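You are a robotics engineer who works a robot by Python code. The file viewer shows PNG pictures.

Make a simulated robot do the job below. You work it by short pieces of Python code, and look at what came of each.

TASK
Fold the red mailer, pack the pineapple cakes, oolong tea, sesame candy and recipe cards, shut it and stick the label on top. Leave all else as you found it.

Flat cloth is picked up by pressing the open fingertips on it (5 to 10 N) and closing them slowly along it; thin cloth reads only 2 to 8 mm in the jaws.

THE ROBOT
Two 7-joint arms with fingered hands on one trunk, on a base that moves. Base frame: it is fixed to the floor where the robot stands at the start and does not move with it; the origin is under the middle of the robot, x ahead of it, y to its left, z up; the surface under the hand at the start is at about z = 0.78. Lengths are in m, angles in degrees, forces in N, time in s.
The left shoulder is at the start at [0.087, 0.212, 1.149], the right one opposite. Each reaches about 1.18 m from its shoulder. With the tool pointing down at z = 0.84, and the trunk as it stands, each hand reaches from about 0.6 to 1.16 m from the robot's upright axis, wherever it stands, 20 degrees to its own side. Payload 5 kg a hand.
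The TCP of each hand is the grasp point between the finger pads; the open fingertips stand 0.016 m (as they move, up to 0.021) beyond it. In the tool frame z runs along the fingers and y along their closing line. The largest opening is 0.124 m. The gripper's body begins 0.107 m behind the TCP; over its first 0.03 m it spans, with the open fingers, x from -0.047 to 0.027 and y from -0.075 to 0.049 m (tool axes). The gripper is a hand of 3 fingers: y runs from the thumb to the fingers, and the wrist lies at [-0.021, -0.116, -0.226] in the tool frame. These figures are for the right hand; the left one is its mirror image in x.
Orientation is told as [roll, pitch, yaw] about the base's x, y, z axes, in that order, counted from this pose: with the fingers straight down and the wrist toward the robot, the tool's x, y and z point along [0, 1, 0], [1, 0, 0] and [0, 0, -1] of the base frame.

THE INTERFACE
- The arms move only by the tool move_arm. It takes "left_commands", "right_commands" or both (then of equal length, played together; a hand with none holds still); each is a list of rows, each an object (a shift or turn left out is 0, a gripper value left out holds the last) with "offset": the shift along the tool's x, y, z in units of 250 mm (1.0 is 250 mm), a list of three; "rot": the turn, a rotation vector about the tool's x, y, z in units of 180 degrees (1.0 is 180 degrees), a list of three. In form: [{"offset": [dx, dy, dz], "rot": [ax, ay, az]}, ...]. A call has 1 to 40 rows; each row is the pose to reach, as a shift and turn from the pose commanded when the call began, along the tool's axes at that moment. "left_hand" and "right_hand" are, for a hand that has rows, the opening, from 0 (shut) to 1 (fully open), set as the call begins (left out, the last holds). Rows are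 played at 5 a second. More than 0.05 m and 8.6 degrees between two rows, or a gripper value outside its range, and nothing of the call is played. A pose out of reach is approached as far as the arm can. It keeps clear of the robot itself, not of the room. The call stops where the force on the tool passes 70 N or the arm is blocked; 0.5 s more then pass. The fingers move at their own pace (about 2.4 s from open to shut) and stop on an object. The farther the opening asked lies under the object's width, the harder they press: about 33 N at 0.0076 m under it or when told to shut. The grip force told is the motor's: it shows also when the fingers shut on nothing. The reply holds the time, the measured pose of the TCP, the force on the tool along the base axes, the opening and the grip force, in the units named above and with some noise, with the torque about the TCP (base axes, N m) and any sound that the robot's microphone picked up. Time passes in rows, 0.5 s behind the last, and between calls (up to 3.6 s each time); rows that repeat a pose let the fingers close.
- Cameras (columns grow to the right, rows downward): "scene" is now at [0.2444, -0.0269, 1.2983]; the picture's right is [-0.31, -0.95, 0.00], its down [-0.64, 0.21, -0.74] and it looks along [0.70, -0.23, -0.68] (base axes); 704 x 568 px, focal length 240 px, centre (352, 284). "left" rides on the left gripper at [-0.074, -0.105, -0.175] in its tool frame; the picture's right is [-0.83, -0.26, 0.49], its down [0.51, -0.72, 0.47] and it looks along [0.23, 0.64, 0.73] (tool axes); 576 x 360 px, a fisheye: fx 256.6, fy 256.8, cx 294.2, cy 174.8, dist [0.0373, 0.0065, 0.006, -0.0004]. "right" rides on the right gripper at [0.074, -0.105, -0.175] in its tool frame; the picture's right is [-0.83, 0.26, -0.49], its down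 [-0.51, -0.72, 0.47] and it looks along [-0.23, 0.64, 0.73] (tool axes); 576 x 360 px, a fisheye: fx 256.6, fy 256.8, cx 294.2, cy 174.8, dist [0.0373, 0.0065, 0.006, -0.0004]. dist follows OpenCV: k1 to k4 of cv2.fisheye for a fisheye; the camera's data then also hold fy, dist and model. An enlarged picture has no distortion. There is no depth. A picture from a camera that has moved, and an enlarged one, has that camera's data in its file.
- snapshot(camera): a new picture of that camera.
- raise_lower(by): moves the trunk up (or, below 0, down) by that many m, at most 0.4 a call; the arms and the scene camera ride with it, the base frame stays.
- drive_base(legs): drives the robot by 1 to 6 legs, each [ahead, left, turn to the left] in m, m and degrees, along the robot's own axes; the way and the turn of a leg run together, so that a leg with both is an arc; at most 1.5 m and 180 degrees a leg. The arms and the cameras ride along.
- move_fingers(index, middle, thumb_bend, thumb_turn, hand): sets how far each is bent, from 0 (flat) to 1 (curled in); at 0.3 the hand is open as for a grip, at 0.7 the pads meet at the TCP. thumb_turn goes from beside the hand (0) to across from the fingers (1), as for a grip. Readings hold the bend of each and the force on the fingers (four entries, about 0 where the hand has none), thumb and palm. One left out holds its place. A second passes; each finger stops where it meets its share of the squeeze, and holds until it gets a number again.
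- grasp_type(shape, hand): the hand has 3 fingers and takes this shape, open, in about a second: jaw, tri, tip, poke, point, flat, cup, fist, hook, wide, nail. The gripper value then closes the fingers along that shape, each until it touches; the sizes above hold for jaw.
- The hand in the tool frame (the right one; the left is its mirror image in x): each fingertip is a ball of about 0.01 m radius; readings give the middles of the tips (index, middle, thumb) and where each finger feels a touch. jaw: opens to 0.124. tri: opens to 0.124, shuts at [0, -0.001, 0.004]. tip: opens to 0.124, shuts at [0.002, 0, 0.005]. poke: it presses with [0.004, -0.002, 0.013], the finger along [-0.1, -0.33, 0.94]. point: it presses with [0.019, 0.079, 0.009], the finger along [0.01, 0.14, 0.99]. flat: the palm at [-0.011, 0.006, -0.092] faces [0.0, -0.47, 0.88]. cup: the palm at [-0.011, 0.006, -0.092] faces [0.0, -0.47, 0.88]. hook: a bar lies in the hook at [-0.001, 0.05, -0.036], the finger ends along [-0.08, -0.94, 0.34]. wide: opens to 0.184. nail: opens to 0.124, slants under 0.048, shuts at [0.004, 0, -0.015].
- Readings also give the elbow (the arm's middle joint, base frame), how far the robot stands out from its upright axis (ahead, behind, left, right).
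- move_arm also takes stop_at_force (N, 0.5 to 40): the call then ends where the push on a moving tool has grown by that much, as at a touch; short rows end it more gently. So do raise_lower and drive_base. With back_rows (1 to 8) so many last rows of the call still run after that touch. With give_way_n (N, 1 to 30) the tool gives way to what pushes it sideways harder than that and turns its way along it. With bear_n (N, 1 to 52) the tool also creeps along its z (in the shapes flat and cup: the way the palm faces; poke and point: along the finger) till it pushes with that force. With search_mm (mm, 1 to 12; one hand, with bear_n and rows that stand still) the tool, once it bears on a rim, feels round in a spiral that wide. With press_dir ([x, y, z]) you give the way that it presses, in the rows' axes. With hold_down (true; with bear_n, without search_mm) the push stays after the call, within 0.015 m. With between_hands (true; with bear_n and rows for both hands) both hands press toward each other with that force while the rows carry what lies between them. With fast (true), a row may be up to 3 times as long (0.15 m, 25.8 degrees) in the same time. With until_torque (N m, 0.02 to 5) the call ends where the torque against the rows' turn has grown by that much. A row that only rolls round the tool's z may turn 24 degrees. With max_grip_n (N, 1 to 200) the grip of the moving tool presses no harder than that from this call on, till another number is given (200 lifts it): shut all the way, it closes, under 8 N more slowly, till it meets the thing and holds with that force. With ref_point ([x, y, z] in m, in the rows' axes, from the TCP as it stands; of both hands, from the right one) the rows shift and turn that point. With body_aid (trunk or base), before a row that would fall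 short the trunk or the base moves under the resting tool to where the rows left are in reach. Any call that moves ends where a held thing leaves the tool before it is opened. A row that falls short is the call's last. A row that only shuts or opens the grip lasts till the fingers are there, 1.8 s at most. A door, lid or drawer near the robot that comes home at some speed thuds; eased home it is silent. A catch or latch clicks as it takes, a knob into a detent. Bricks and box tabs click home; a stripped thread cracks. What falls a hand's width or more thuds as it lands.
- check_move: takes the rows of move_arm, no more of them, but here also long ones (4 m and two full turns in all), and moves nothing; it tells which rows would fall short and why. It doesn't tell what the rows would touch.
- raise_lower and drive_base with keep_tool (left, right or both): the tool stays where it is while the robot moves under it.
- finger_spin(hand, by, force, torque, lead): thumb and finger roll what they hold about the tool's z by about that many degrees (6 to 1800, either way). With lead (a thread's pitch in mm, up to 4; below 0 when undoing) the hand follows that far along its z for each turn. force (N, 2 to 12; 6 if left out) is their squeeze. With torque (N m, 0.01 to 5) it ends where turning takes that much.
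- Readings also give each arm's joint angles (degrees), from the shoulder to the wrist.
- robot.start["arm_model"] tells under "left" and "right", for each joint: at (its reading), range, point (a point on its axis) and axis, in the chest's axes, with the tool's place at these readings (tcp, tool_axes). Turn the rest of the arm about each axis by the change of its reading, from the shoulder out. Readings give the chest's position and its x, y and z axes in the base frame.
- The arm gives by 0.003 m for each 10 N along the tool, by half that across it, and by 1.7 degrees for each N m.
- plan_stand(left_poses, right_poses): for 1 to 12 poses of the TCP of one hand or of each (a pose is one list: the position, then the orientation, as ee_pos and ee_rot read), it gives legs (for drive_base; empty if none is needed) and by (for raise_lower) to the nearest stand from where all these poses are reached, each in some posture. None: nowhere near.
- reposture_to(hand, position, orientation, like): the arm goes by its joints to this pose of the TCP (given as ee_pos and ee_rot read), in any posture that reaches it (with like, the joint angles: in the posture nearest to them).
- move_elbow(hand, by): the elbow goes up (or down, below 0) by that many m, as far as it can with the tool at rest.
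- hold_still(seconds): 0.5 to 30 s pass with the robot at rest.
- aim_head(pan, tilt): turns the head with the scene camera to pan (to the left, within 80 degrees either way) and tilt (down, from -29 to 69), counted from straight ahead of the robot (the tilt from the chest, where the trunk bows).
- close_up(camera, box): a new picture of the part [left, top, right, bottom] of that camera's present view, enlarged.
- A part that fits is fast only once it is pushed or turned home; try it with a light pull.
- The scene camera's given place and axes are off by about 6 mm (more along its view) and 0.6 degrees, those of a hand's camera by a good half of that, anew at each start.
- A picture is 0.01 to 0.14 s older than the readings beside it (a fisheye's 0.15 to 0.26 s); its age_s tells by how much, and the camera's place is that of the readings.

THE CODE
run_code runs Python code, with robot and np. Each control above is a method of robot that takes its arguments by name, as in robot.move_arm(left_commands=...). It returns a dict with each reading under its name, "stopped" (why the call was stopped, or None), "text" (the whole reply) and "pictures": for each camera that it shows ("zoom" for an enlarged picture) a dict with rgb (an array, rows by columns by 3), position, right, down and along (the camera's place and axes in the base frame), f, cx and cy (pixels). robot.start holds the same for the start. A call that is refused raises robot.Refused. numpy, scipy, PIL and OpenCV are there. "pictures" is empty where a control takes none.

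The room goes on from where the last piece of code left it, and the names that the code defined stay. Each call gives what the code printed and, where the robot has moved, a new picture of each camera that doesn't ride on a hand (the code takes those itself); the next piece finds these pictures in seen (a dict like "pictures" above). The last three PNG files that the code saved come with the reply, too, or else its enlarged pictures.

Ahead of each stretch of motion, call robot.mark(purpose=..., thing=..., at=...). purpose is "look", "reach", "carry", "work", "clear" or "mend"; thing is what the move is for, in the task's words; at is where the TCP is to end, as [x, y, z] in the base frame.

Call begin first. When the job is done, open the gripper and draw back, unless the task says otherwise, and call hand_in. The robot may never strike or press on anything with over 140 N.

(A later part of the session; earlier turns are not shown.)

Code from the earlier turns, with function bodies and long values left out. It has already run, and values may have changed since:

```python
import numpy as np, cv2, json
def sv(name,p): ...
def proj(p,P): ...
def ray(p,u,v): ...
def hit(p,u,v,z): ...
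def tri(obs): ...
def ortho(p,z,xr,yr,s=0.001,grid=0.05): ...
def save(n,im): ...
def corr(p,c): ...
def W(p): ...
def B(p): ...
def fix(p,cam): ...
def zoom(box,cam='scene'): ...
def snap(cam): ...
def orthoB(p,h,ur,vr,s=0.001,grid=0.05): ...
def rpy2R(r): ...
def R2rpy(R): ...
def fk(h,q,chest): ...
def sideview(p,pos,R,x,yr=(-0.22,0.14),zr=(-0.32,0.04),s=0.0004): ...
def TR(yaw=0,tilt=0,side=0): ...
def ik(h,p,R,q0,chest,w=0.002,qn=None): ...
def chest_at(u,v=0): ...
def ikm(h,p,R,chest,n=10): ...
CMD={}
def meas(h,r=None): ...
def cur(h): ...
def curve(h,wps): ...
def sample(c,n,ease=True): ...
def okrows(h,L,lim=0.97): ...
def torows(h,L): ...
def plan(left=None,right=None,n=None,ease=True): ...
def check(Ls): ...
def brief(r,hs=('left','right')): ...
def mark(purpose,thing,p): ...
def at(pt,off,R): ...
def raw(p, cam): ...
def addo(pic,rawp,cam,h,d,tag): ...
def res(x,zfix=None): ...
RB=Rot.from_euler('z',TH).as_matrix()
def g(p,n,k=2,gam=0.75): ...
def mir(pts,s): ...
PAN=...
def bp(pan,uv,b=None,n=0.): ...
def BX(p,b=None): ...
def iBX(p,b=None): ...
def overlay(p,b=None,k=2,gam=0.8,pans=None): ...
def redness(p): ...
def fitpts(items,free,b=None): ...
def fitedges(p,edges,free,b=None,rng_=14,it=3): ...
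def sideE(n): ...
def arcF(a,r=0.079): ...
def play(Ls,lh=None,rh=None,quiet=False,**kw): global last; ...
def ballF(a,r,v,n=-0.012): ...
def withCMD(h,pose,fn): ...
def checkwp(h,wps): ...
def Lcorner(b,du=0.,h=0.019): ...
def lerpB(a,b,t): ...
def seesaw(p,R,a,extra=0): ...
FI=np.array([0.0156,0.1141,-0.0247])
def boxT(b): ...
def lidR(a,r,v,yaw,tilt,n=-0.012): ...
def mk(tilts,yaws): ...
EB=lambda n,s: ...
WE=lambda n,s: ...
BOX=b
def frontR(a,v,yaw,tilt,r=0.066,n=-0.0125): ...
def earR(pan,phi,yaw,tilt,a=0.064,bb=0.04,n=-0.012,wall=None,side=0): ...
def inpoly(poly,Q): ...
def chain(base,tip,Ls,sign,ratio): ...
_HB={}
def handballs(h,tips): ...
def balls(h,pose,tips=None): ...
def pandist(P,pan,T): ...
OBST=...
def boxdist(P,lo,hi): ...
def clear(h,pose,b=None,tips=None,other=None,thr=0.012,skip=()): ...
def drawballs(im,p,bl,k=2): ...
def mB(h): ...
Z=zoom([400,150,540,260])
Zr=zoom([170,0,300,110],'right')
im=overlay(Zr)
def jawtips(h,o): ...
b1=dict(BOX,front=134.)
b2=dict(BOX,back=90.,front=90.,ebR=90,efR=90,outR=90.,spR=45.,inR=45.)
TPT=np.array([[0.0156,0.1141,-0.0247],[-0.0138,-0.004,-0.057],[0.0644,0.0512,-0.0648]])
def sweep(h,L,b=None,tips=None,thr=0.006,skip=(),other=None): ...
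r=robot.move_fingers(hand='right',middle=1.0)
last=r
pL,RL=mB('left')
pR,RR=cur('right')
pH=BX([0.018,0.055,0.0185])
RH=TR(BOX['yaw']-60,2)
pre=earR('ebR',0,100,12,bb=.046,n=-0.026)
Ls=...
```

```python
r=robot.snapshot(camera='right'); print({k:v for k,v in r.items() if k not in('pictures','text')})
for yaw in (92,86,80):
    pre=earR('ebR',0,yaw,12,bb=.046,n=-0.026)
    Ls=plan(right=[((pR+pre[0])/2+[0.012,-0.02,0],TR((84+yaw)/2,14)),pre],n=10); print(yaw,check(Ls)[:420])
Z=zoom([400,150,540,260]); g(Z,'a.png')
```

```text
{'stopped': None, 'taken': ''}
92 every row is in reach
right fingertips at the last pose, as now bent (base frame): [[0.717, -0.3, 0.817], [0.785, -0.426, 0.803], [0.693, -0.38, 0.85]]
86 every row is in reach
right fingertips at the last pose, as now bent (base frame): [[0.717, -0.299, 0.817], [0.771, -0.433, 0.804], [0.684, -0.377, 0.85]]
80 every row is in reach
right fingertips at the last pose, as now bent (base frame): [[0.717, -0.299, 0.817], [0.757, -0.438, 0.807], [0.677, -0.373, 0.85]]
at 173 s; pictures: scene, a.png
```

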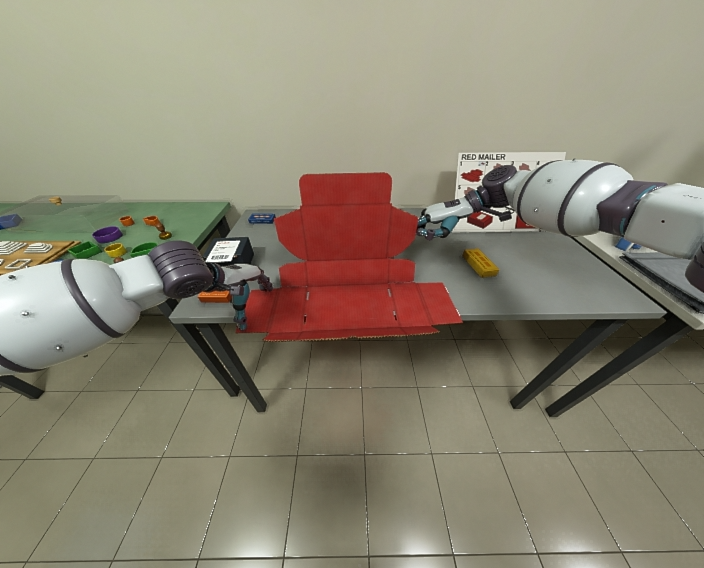

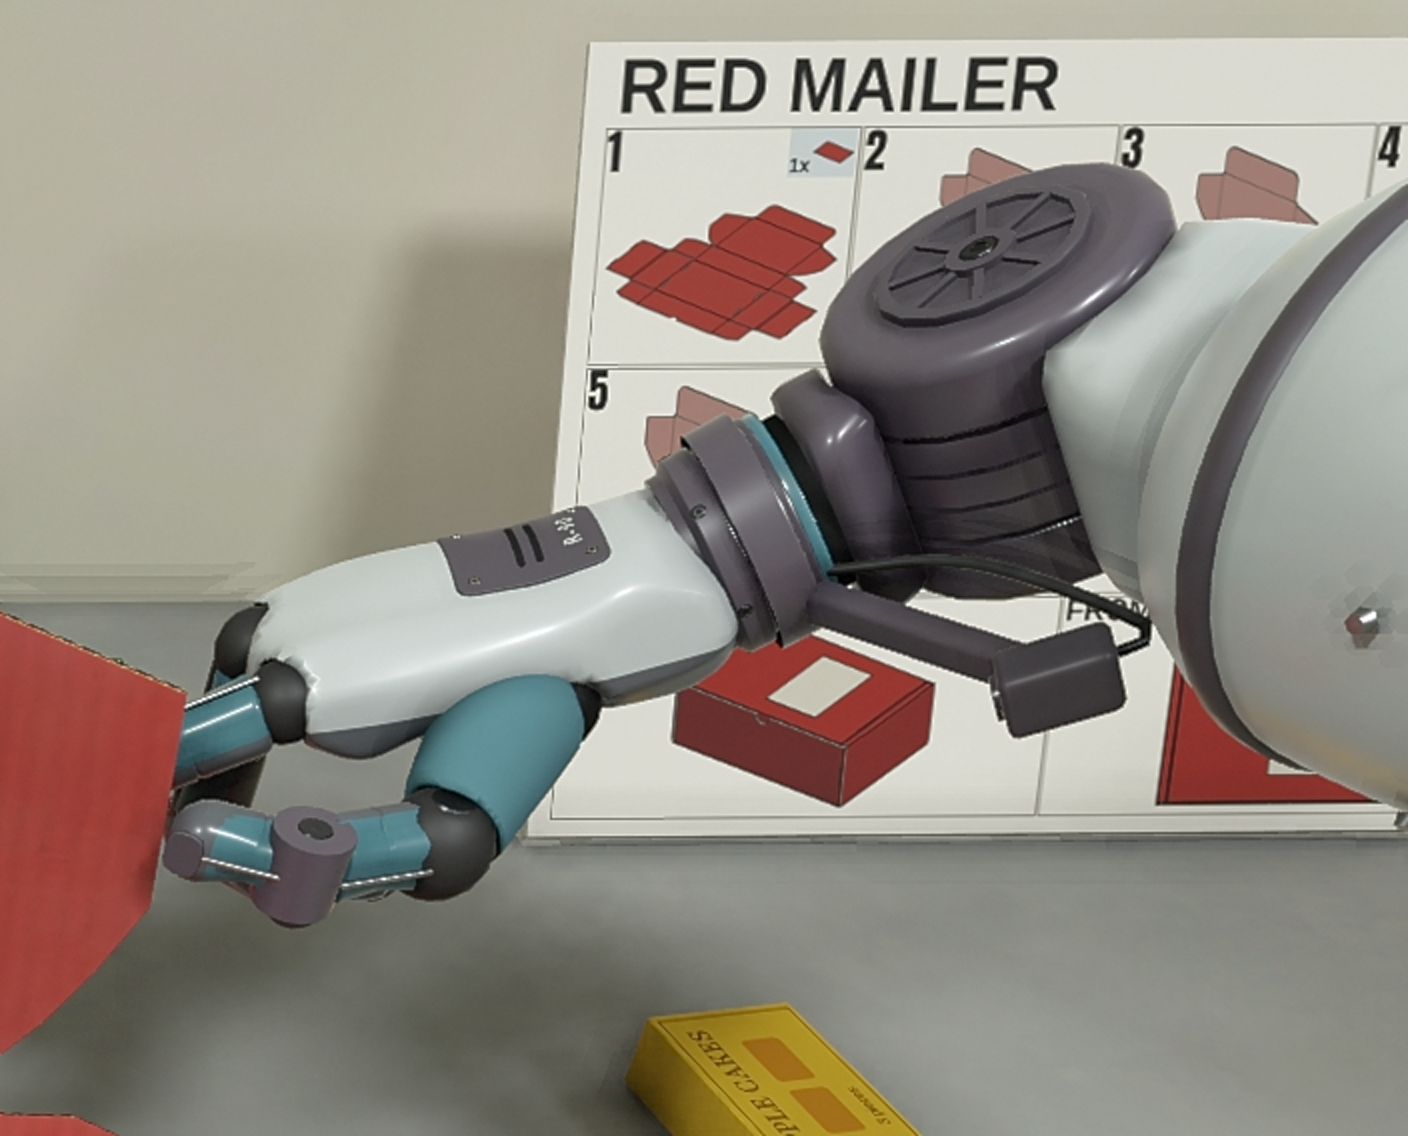

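```python
import inspect
print(BOX)
z=zoom([220,110,500,360]); g(z,'a.png')
```

```text
{'u': np.float64(-0.2044143439265948), 'v': np.float64(-0.0005777189784072513), 'yaw': np.float64(2.2244635947027787), 'front': np.float64(41.1586018086508), 'back': np.float64(68.01691743375899), 'lid': np.float64(17.639983079730154), 'tuck': 0.0, 'efL': 0.0, 'ebL': 0.0, 'outL': 0.0, 'spL': 0.0, 'inL': 0.0, 'wL': 0.0, 'efR': 0.0, 'ebR': 0.0, 'outR': 0.0, 'spR': 0.0, 'inR': 0.0, 'wR': 5.0, 'pitch': 0.0}
at 175 s; pictures: a.png
```

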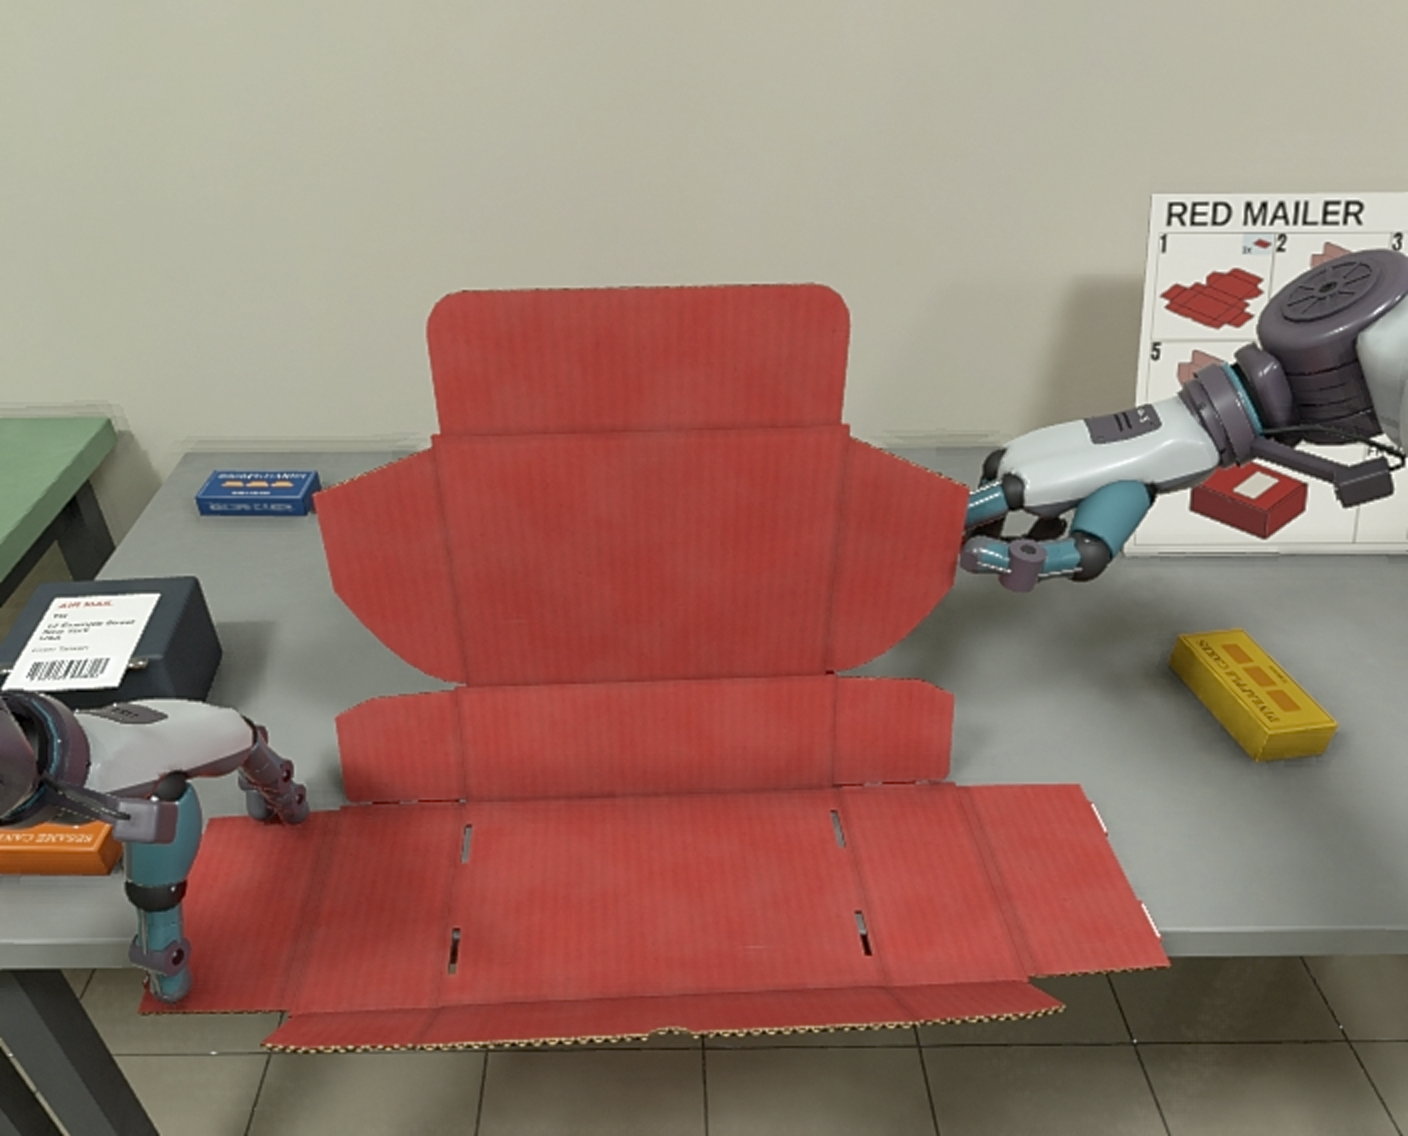

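```python
pH=BX([0.018,0.055,0.0185]); RH=TR(BOX['yaw']-60,2)
pl,Rl=mB('left'); 
CMD['left']=meas('left')
pe,Re=earR('ebR',0,92,12,bb=.046,n=-0.026)
pr,Rr=mB('right')
mid=(pr+pe)/2+[0.012,-0.02,0]
Ls=plan(left=[(pl+[0,-0.005,0.022],Rl),((pl+pH)/2+[0,0,0.03],TR(-35,2)),(pH+[0,0.003,0.012],RH),(pH,RH)],right=[(mid,TR(88,15)),(pe,Re)],n=10)
print(len(Ls['left']),check(Ls))
sweep('left',Ls['left'],thr=0.006,skip=('base','table','inL','outL','spL'))
sweep('right',Ls['right'],tips=TPT,thr=0.008)
for nm,b in (('front133',dict(BOX,front=133)),('ebR130',dict(BOX,ebR=130)),('efR130',dict(BOX,front=67,efR=130))):
    print(nm,clear('left',(pH,RH),b,thr=0.015,skip=('base','table')))
```

```text
10 every row is in reach
left fingertips at the last pose, as now bent (base frame): [[0.59, -0.149, 0.775], [0.607, -0.133, 0.774], [0.49, -0.044, 0.775]]
right fingertips at the last pose, as now bent (base frame): [[0.717, -0.3, 0.817], [0.782, -0.417, 0.835], [0.693, -0.38, 0.85]]
   right 8 index-ebR 8
   right 9 index-ebR 5, indextip-ebR 7
front133 thumb-front 2, middletip-back 13, thumb-efL 11, thumbtip-outL 8
ebR130 middletip-back 13, thumbtip-outL 8
efR130 middletip-back 13, thumbtip-outL 8
at 177 s; pictures: scene
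```

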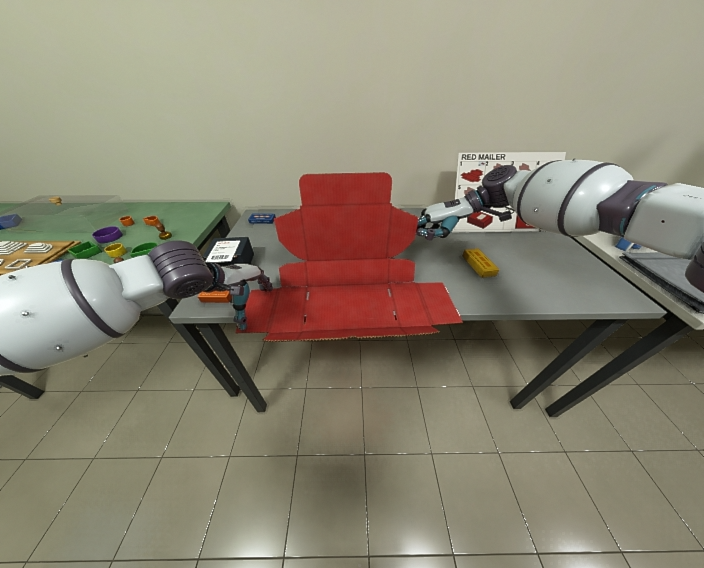

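```python
mark('reach','red mailer: hold the floor, index behind back right ear',pe)
r=play(Ls,lh=0.9)
r=play({'left':[CMD['left']]*3},bear_n=30,hold_down=True)
z=zoom([220,110,500,360]); save(overlay(z,k=1),'a.png')
```

```text
t 180.3 stopped: None
left tcp [-0.1862  0.0565  0.0167] err [ 0.0023  0.0015 -0.0018] F [ 0.4  6.1 32.9] gap 0.1115 grip 10.7 ff [6.0, 9.1, 0.0, 0.0, 18.1, 0.1] q [99, 45, -75, 104, 74, -53, 0]
    tips [[-0.1607, 0.0031, 0.0108], [-0.1374, 0.0134, 0.0153], [-0.2229, 0.1158, 0.0111]] elbow [-0.5   0.52  0.23]
right tcp [-0.0504 -0.2948 -0.0115] err [-0.0015 -0.002   0.0015] F [0.9 0.6 0.6] gap 0.0752 grip 0.1 ff [0.0, 0.0, 0.0, 0.0, 0.0, 0.1] q [-64, 144, 75, 45, 151, -75, -100]
    tips [[-0.071, -0.188, 0.0369], [-0.0356, -0.3173, 0.0553], [-0.1143, -0.26, 0.0694]] elbow [-0.45 -0.47  0.31]
  > left_touch: [[-0.0127, 0.0646, 0.0146], [0.0119, 0.0635, 0.0144], [0.0027, -0.071, 0.011]]
  > left joints allow a turn about the tool's z of: [170.0, -160.0]
  > right joints allow a turn about the tool's z of: [80.0, 0.0]
t 181.1 stopped: None
left tcp [-0.186   0.0556  0.0162] err [ 0.0026  0.0006 -0.0023] F [ 1.   4.5 28.8] gap 0.1105 grip 2.6 ff [0.0, 13.6, 0.0, 0.0, 14.9, 0.0] q [99, 45, -75, 104, 74, -53, 0]
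    tips [[-0.159, -0.0021, 0.014], [-0.138, 0.0129, 0.0149], [-0.2234, 0.1156, 0.0123]] elbow [-0.5   0.52  0.23]
  > left_mean force: [-0.94, 4.45, 30.14]
  > left_still pressing with: 30
  > left_touch: [-, [0.0122, 0.0625, 0.0143], [0.0009, -0.071, 0.0099]]
  > right_mean force: [0.26, 0.43, 0.0]
  > left joints allow a turn about the tool's z of: [170.0, -160.0]
Traceback (most recent call last):
  File "code68", line 4, in <module>
    z=zoom([220,110,500,360]); save(overlay(z,k=1),'a.png')
                               ~~~~^^^^^^^^^^^^^^^^^^^^^^^^
  File "code3", line 40, in save
    def save(n,im): Image.fromarray(im).save(n)
                    ~~~~~~~~~~~~~~~^^^^
AttributeError: 'str' object has no attribute '__array_interface__'
at 181 s; pictures: scene, 231_zoom.png
```

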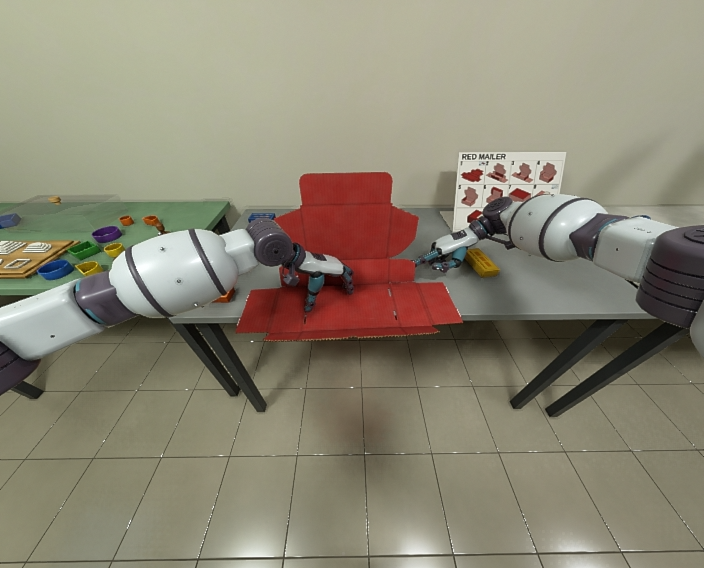

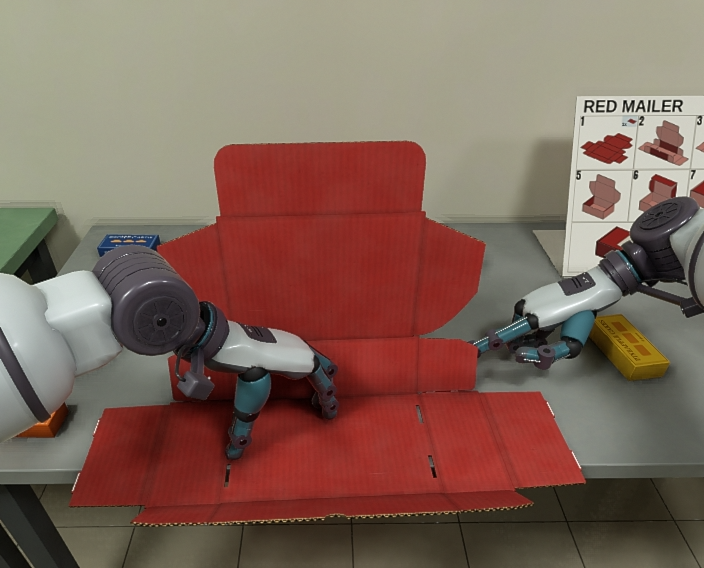

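```python
wp=[(0,.04,92,12),(25,.036,92,12),(50,.03,92,10),(75,.024,92,8),(100,.02,88,5),(130,.018,80,3)]
def earpath(pan,wp,wall=None,a=0.064,n=-0.012):
    return [earR(pan,ph,y,t,a=a,bb=bb,wall=wall,n=n) for ph,bb,y,t in wp]
P=earpath('ebR',wp)
oth=balls('left',mB('left'))
for (ph,bb,y,t),ps in zip(wp,P):
    print(ph,np.round(ps[0],3),np.round(ps[0]+RB.T@ps[1]@FI,3),clear('right',ps,dict(BOX,ebR=ph),TPT,other=oth,thr=0.008))
Ls=plan(right=P,n=12); print(len(Ls['right']),check(Ls))
```

```text
0 [-0.064 -0.293 -0.013] [-0.083 -0.188  0.035] index-ebR -10, indextip-ebR -7
25 [-0.092 -0.294 -0.006] [-0.111 -0.188  0.041] index-ebR -2, indextip-ebR -2
50 [-0.118 -0.283  0.001] [-0.137 -0.176  0.045] indextip-ebR 0, index-ebR 3
75 [-0.137 -0.263  0.006] [-0.156 -0.154  0.046] indextip-ebR 0, index-ebR 7
100 [-0.153 -0.239  0.01 ] [-0.165 -0.127  0.045] indextip-ebR 0
130 [-0.163 -0.208  0.009] [-0.159 -0.094  0.04 ] indextip-ebR 0
12 every row is in reach
right fingertips at the last pose, as now bent (base frame): [[0.607, -0.232, 0.822], [0.646, -0.355, 0.86], [0.566, -0.299, 0.866]]
at 181 s; pictures: scene
```

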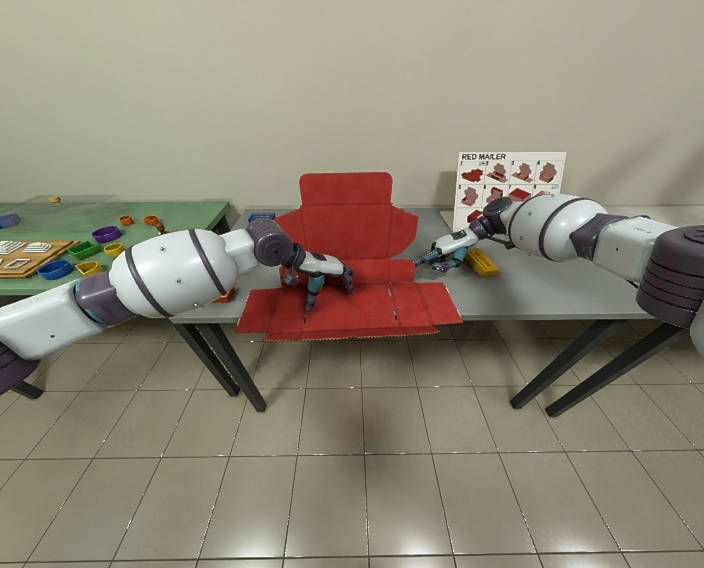

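```python
mark('work','red mailer: fold back right ear in',P[-1][0])
r=play(Ls)
z=zoom([260,180,480,350]); save('a.png',overlay(z,dict(BOX,ebR=130),k=2,pans=['ebR','back','base']))
```

```text
t 184.0 stopped: None
right tcp [-0.1633 -0.2095  0.0103] err [ 0.     -0.0014  0.001 ] F [-0.5  0.2  0. ] gap 0.0752 grip 0.3 ff [0.7, 0.0, 0.1, 0.1, 0.0, 0.0] q [-49, 131, 61, 89, 137, -43, -68]
    tips [[-0.1599, -0.0964, 0.0408], [-0.1515, -0.2245, 0.0797], [-0.2164, -0.1509, 0.0849]] elbow [-0.51 -0.56  0.4 ]
  > left_still pressing with: 30
  > left_touch: [-, [0.0126, 0.0638, 0.0158], [-0.0008, -0.0762, 0.01]]
  > right_touch: [[0.0107, 0.126, -0.0254], -, -]
  > right joints allow a turn about the tool's z of: [40.0, -80.0]
at 184 s; pictures: scene, a.png
```

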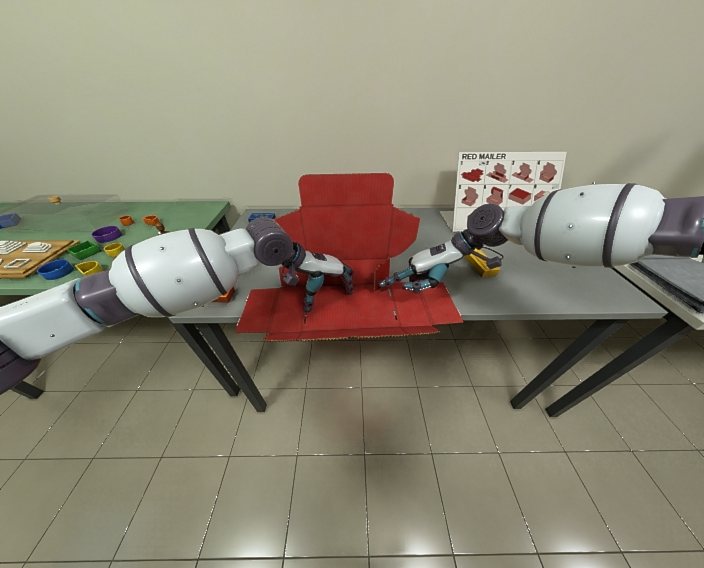

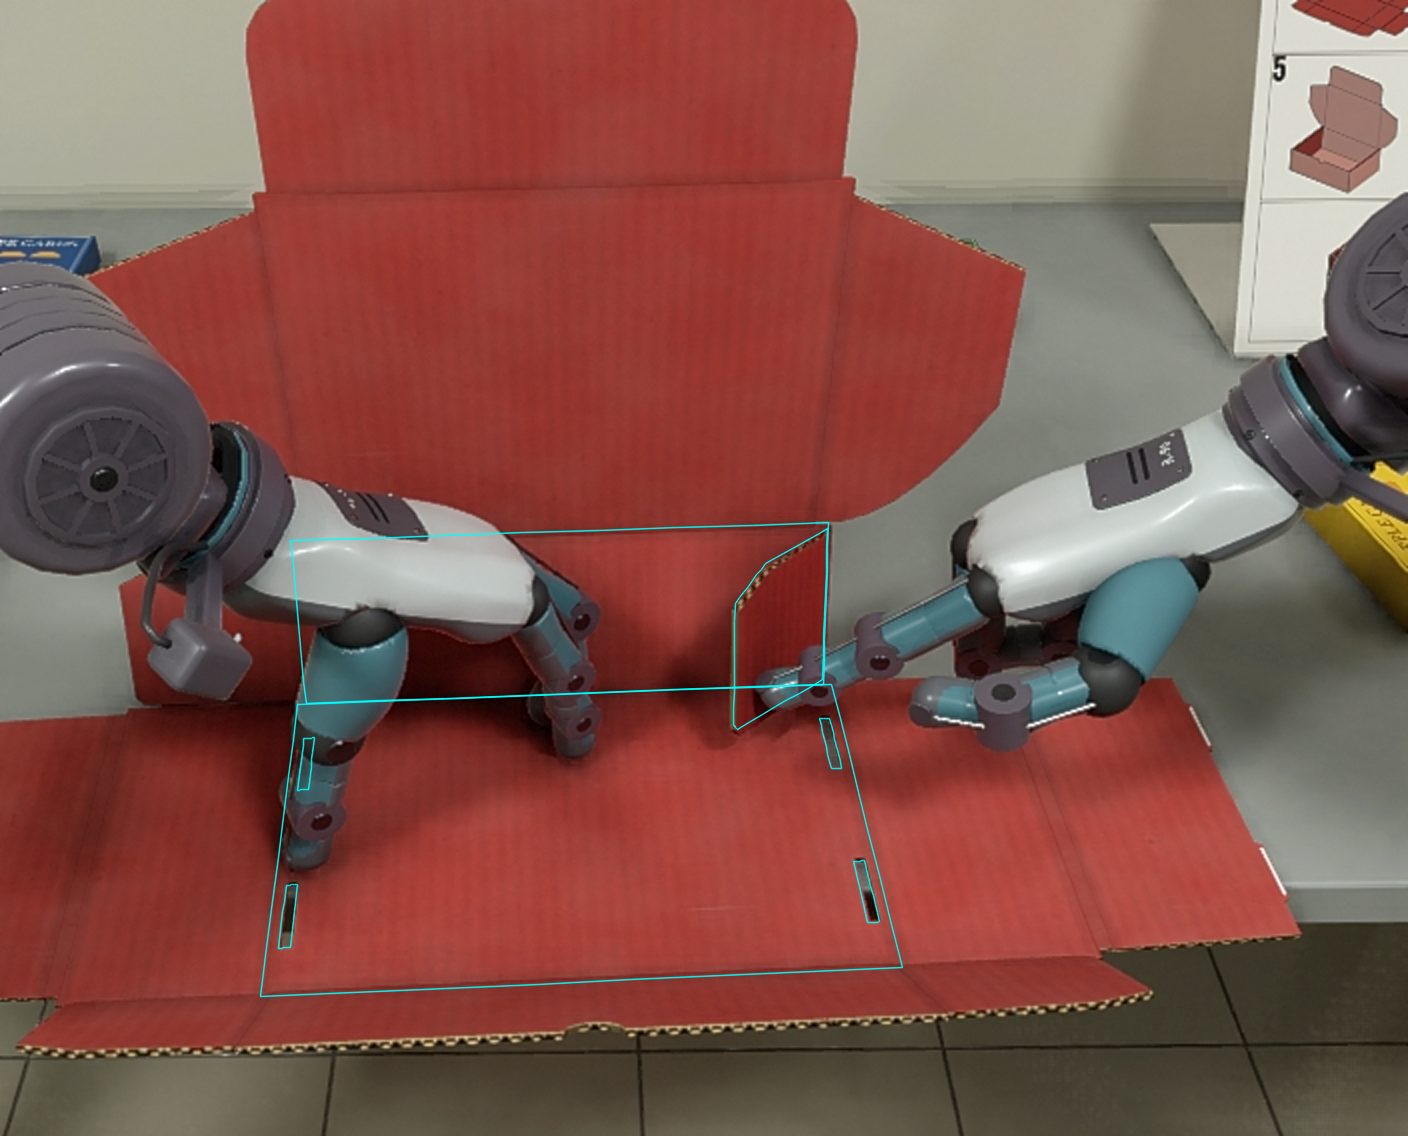

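```python
BOX['ebR']=65.
def tipP(pt,yaw,tilt,side=0,F=None): R=TR(yaw,tilt,side); return at(pt,FI if F is None else F,R),R
A=[earR('ebR',95,82,6,a=.068,bb=.026),tipP((-0.21,-0.165,0.07),78,10),tipP((-0.30,-0.14,0.098),68,14),tipP((-0.378,-0.105,0.08),58,18),frontR(36,-0.085,55,20,r=0.088,n=-0.016),frontR(41,-0.08,54,20)]
Fw=[frontR(60,-0.08,52,20),frontR(90,-0.08,52,14),frontR(115,-0.08,55,8),frontR(133,-0.08,58,4)]
Ls=plan(right=A,n=14); print(len(Ls['right']),check(Ls))
sweep('right',Ls['right'],tips=TPT,thr=0.006,other=oth)
for a,ps in zip((60,90,115,133),Fw): print(a,clear('right',ps,dict(BOX,front=a),TPT,other=oth,thr=0.008),'|',clear('left',mB('left'),dict(BOX,front=a),thr=0.008,skip=('base','table')))
print(checkwp('right',A+Fw))
```

```text
14 every row is in reach
right fingertips at the last pose, as now bent (base frame): [[0.423, -0.27, 0.818], [0.402, -0.403, 0.819], [0.353, -0.321, 0.842]]
   right 0 index-ebR 1
   right 1 index-ebR 0, indextip-ebR 4
   right 13 index-front -6, indextip-front -6
60 index-front 0, indextip-front 0 | thumbtip-outL 6
90 indextip-front 0, index-front 8 | thumbtip-outL 6
115 indextip-front 0 | thumbtip-outL 6
133 indextip-front 0 | thumb-front 6, thumbtip-outL 6
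every row is in reach
at 184 s; pictures: scene
```

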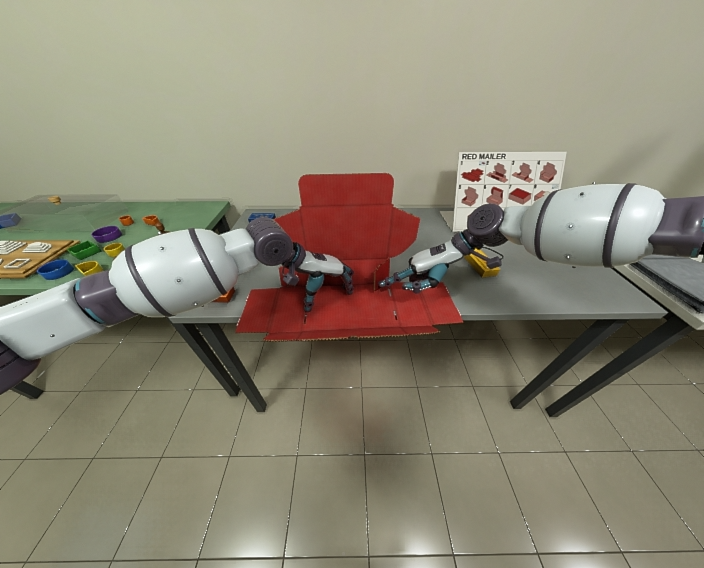

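```python
mark('reach','red mailer: outside of front wall',A[-1][0])
r=play(Ls)
mark('work','red mailer: fold front wall up',Fw[-1][0])
Ls=plan(right=Fw,n=11); r=play(Ls,stop_at_force=12) if False else play(Ls)
z=zoom([260,180,480,350]); save('a.png',overlay(z,dict(BOX,front=133),k=2,pans=['ebR','back','base','front','efR']))
```

```text
t 187.4 stopped: None
right tcp [-0.3914 -0.1772 -0.0249] err [ 0.0008 -0.002   0.0015] F [ 0.2  0.6 -0.1] gap 0.0751 grip 0.0 ff [0.0, 0.0, 0.0, 0.0, 0.0, 0.0] q [-59, 104, 57, 132, 32, -11, 37]
    tips [[-0.3454, -0.0884, 0.036], [-0.3985, -0.2115, 0.038], [-0.426, -0.1199, 0.0608]] elbow [-0.7  -0.67  0.34]
  > left_still pressing with: 30
  > left_touch: [-, [0.0123, 0.0625, 0.0156], [-0.0015, -0.0787, 0.01]]
  > right joints allow a turn about the tool's z of: [0.0, -270.0]
t 190.1 stopped: None
right tcp [-0.3014 -0.1855  0.0299] err [-0.0023  0.0003  0.0037] F [-3.1 -0.3  1.3] gap 0.0736 grip 1.6 ff [3.5, 0.0, 0.0, 0.0, 0.0, 0.0] q [-22, 128, 29, 121, 102, -11, -11]
    tips [[-0.2604, -0.0793, 0.062], [-0.2965, -0.2047, 0.0991], [-0.3302, -0.1125, 0.1052]] elbow [-0.58 -0.58  0.52]
  > left_still pressing with: 30
  > left_touch: [-, [0.0116, 0.0635, 0.0146], [-0.0016, -0.0785, 0.0094]]
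  > right_touch: [[0.0132, 0.1184, -0.021], -, -]
  > right joints allow a turn about the tool's z of: [0.0, -180.0]
at 190 s; pictures: scene, a.png
```

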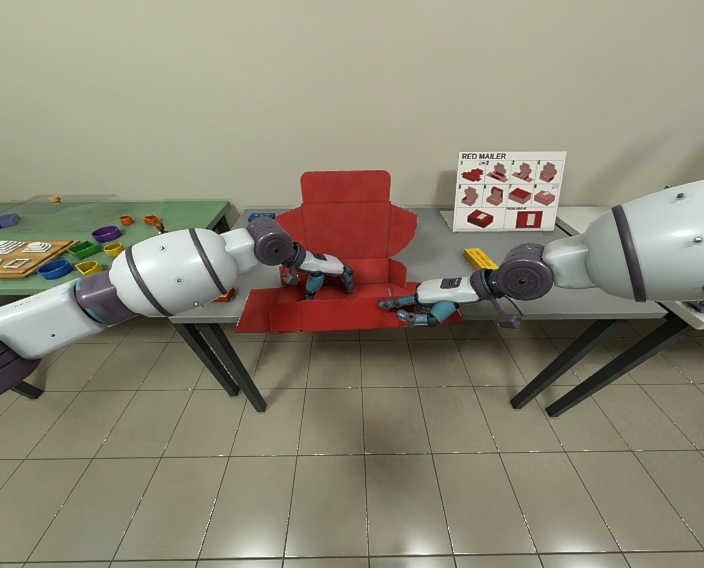

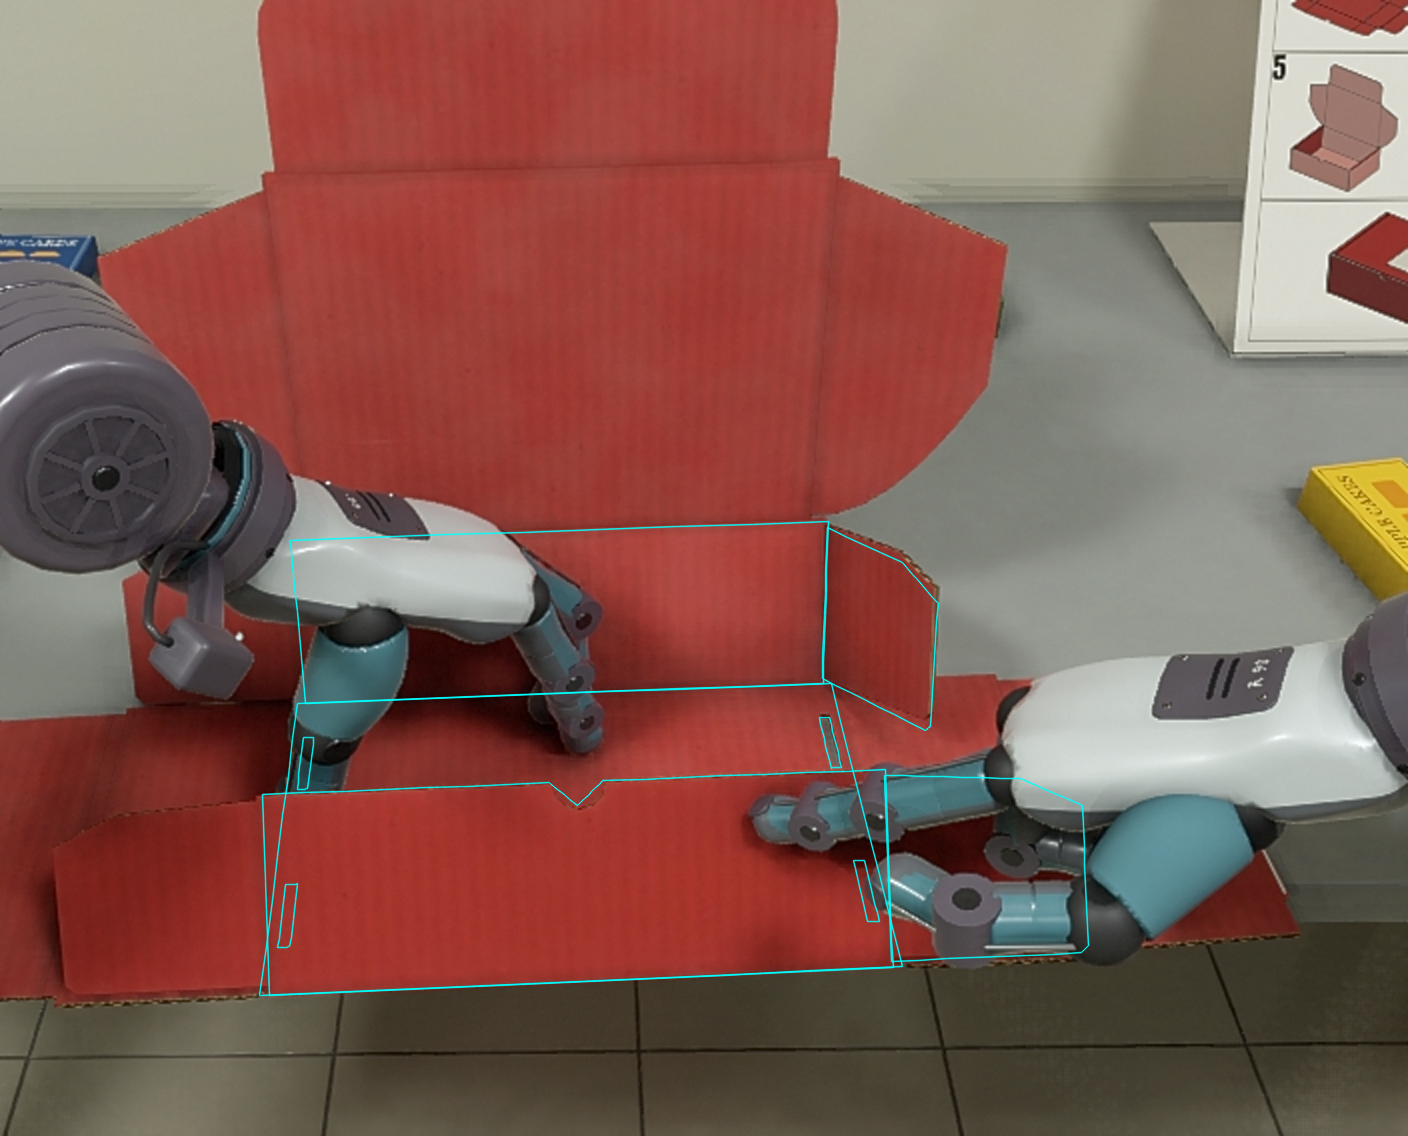

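```python
BOX['front']=66.
A=[frontR(105,-0.09,56,9),frontR(78,-0.12,57,11,r=0.06,n=-0.016),earR('efR',0,60,11,a=0.05,bb=0.046,n=-0.02)]
wp=[(0,.04,62,10),(25,.036,68,10),(50,.03,76,8),(75,.024,85,6),(100,.02,93,4),(130,.018,100,2)]
P=earpath('efR',wp)
for (ph,bb,y,t),ps in zip(wp,P):
    print(ph,np.round(ps[0],3),np.round(ps[0]+RB.T@ps[1]@FI,3),clear('right',ps,dict(BOX,efR=ph),TPT,other=oth,thr=0.008))
Ls=plan(right=A+P,n=20); print(len(Ls['right']),check(Ls))
```

```text
0 [-0.349 -0.299 -0.01 ] [-0.312 -0.196  0.034] index-efR -3, indextip-efR -2
25 [-0.31  -0.3   -0.003] [-0.284 -0.194  0.041] indextip-efR 0, index-efR 1
50 [-0.271 -0.291  0.006] [-0.259 -0.181  0.046] indextip-efR 0, index-efR 4
75 [-0.236 -0.27   0.011] [-0.242 -0.158  0.048] indextip-efR 0, index-efR 7
100 [-0.214 -0.241  0.014] [-0.236 -0.13   0.047] indextip-efR 0
130 [-0.209 -0.206  0.013] [-0.244 -0.098  0.042] indextip-efR 0
20 every row is in reach
right fingertips at the last pose, as now bent (base frame): [[0.523, -0.258, 0.824], [0.604, -0.358, 0.864], [0.509, -0.333, 0.869]]
at 190 s; pictures: scene
```

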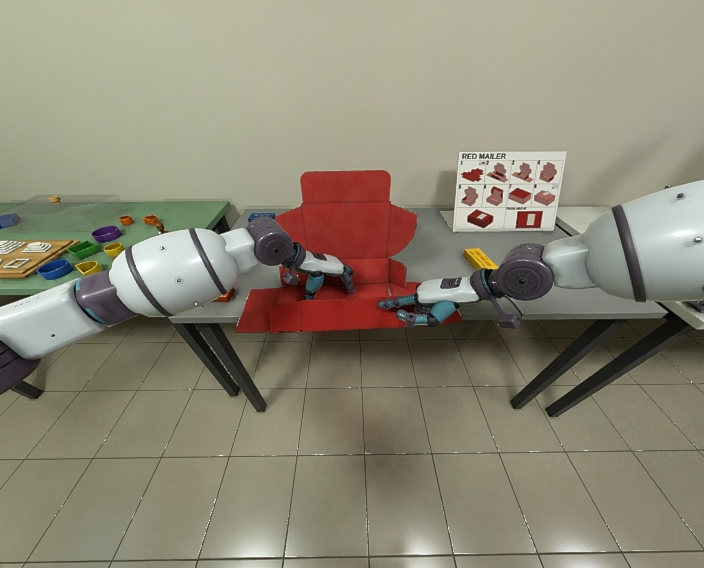

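```python
mark('work','red mailer: fold front right ear in',P[-1][0])
r=play(Ls)
z=zoom([260,180,480,350]); save('a.png',overlay(z,dict(BOX,efR=130),k=2,pans=['ebR','back','base','front','efR']))
```

```text
t 194.5 stopped: None
right tcp [-0.2086 -0.2062  0.0131] err [0.     0.0003 0.0002] F [ 0.8 -1.   1.3] gap 0.0752 grip 0.1 ff [0.6, 0.1, 0.0, 0.1, 0.1, 0.0] q [-30, 147, 26, 90, -3, 46, 70]
    tips [[-0.2444, -0.0977, 0.0405], [-0.1931, -0.2149, 0.0828], [-0.2791, -0.1673, 0.0863]] elbow [-0.47 -0.46  0.53]
  > left_still pressing with: 30
  > left_touch: [-, [0.0112, 0.063, 0.0149], [-0.0015, -0.0786, 0.0105]]
  > right_touch: [[0.0218, 0.1248, -0.0247], -, -]
  > right joints allow a turn about the tool's z of: [210.0, -90.0]
at 195 s; pictures: scene, a.png
```

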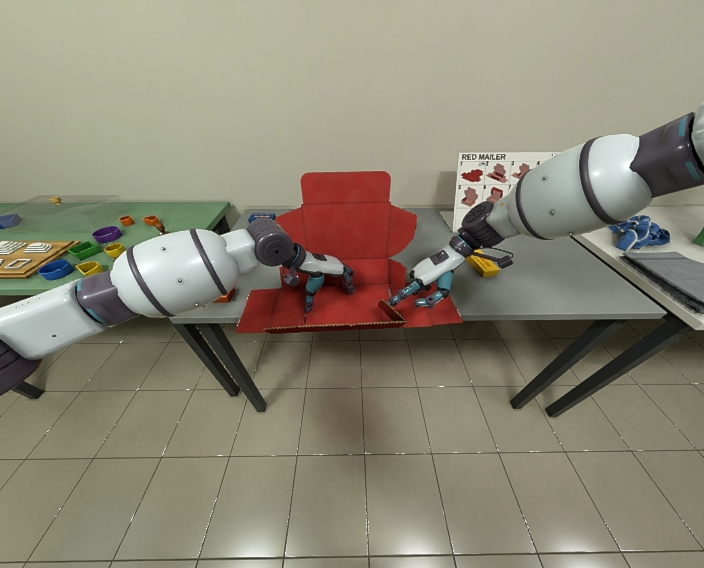

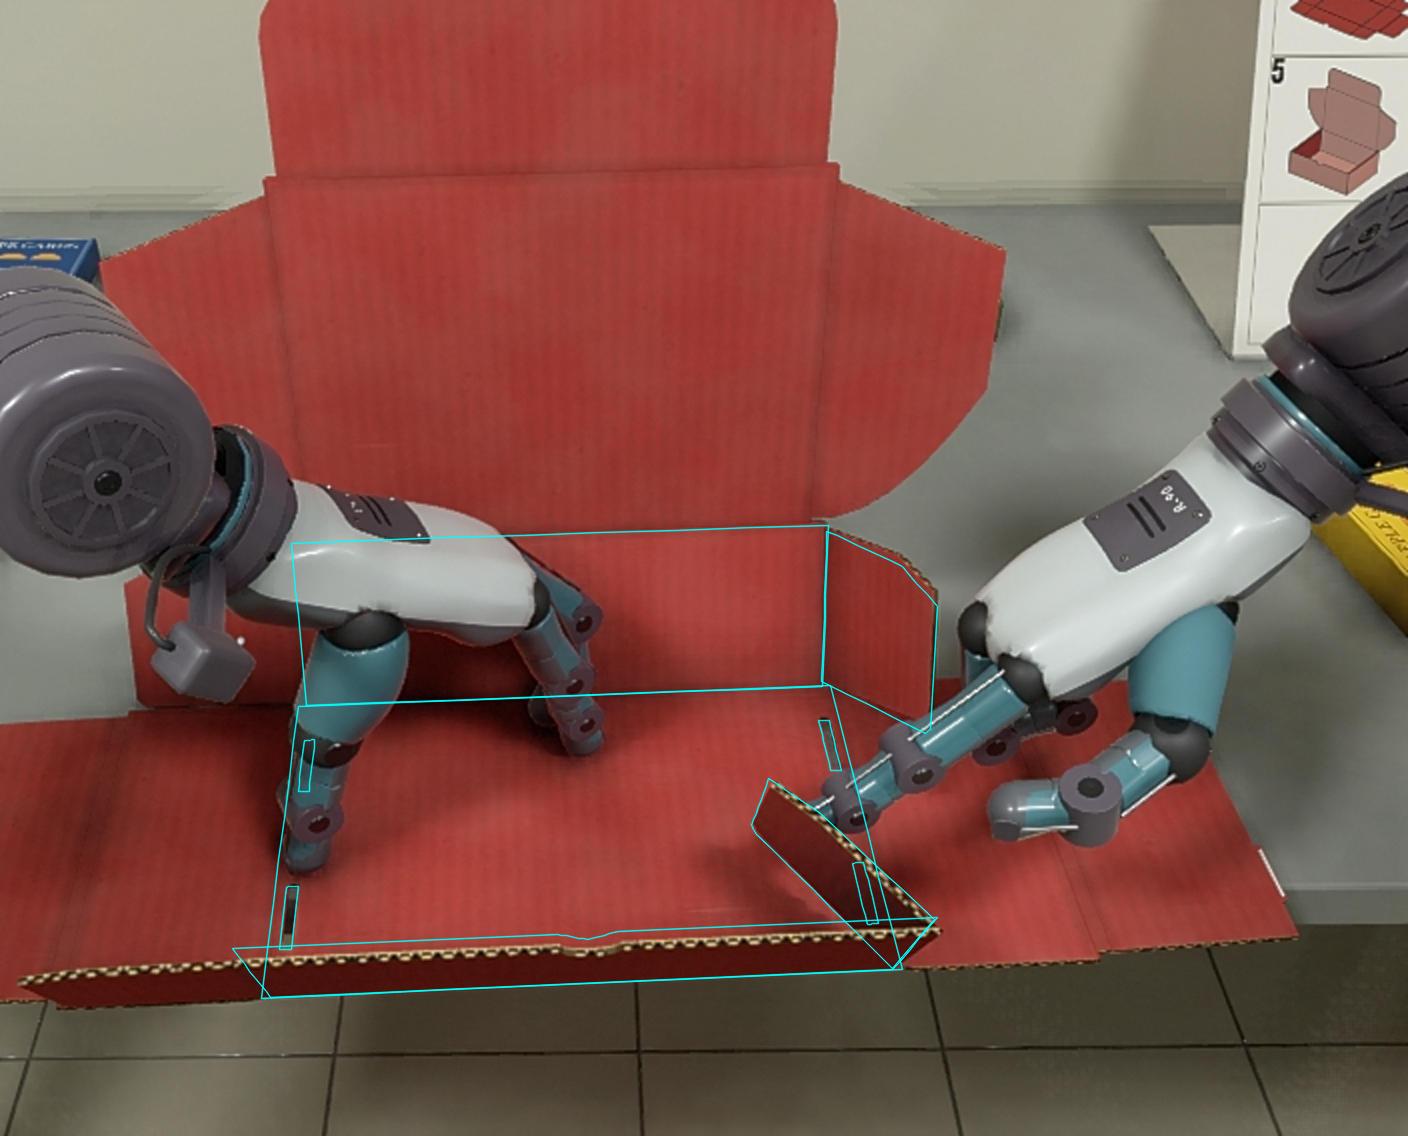

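```python
for k in ('ebR','outR','spR','inR','wR','tuck','front','back'): print(k,PAN[k][0],np.round(np.array(PAN[k][3]),4).tolist())
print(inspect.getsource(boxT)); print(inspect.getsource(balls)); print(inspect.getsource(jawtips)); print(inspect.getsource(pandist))
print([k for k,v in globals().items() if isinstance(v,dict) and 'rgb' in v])
print({k:last[k] for k in last if 'finger' in k or 'bend' in k})
z=zoom([378,248,418,288]); 
def rect(p,pan,ur,vr,b=None,s=8000):
    R,t=boxT(b or BOX)[pan]; U,V=np.meshgrid(np.arange(ur[0],ur[1],np.sign(ur[1]-ur[0])/s),np.arange(vr[0],vr[1],np.sign(vr[1]-vr[0])/s),indexing='ij')
    P=np.stack([U,V,0*U],-1).reshape(-1,3)@R.T+t; uv=proj(p,W(P)).astype(np.float32).reshape(U.shape+(2,))
    im=cv2.remap(p['rgb'],uv[...,0],uv[...,1],cv2.INTER_CUBIC)
    for x in np.arange(-0.5,0.5,0.01):
        i=int(round(abs(x-ur[0])*s)); j=int(round(abs(x-vr[0])*s))
        if min(ur)<x<max(ur) and i<im.shape[0]: im[i,::6]=(0,255,255); cv2.putText(im,'%d'%round(x*1000),(2,i),0,0.4,(255,255,0))
        if min(vr)<x<max(vr) and j<im.shape[1]: im[::6,j]=(0,255,255); cv2.putText(im,'%d'%round(x*1000),(j,12),0,0.4,(255,255,0))
    return im
save('a.png',rect(z,'ebR',(0.185,0.075),(-0.115,-0.225),dict(BOX,ebR=64)))
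```

```text
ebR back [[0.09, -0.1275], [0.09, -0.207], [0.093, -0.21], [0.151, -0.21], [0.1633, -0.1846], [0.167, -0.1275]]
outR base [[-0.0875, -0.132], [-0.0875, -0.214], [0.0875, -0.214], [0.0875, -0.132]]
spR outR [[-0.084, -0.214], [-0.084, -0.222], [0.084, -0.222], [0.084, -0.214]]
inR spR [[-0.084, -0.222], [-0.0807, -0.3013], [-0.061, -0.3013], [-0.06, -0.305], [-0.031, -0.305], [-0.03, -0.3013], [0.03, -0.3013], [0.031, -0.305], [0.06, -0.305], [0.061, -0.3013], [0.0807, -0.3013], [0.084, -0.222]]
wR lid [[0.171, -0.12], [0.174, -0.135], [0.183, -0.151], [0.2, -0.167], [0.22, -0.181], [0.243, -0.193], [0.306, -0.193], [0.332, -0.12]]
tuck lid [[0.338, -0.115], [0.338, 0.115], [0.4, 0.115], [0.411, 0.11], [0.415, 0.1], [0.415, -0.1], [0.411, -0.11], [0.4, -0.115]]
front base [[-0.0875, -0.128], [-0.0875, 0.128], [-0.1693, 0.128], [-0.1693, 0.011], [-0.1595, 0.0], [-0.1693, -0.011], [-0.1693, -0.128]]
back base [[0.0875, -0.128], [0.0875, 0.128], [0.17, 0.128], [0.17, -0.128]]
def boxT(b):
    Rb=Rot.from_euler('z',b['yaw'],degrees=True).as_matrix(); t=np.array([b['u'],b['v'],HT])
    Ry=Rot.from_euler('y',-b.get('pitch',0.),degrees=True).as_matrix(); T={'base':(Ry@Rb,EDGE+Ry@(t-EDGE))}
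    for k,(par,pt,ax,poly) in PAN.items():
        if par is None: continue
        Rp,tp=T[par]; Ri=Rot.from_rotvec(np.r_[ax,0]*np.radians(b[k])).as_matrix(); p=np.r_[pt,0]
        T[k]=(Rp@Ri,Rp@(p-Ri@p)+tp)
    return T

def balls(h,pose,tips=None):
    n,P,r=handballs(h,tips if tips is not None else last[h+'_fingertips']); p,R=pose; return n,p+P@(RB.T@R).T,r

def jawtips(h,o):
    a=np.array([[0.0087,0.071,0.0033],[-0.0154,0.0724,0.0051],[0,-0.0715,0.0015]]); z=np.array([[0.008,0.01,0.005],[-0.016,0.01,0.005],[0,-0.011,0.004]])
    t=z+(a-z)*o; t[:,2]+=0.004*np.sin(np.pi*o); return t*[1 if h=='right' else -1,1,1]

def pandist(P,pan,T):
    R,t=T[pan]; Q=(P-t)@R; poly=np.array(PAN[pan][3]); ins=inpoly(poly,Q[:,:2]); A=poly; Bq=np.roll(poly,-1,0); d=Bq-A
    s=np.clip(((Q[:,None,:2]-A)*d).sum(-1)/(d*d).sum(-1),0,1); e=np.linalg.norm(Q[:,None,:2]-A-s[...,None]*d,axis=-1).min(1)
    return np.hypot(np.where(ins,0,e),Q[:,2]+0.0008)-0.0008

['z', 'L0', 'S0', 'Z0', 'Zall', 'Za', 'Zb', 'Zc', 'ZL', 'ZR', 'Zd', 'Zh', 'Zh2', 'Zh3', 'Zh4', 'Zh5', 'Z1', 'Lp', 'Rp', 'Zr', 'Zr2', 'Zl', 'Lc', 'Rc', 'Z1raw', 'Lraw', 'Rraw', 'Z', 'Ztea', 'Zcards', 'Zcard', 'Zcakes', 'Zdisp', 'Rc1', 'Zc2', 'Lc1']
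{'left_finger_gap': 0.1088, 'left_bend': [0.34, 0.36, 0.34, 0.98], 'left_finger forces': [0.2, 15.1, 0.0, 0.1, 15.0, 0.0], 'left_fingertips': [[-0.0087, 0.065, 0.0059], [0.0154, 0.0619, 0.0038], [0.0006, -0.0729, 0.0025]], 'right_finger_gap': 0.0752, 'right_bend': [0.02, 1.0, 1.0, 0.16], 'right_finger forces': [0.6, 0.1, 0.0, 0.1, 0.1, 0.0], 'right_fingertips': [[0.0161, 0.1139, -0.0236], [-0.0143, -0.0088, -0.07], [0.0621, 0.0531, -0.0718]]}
at 195 s; pictures: a.png
```

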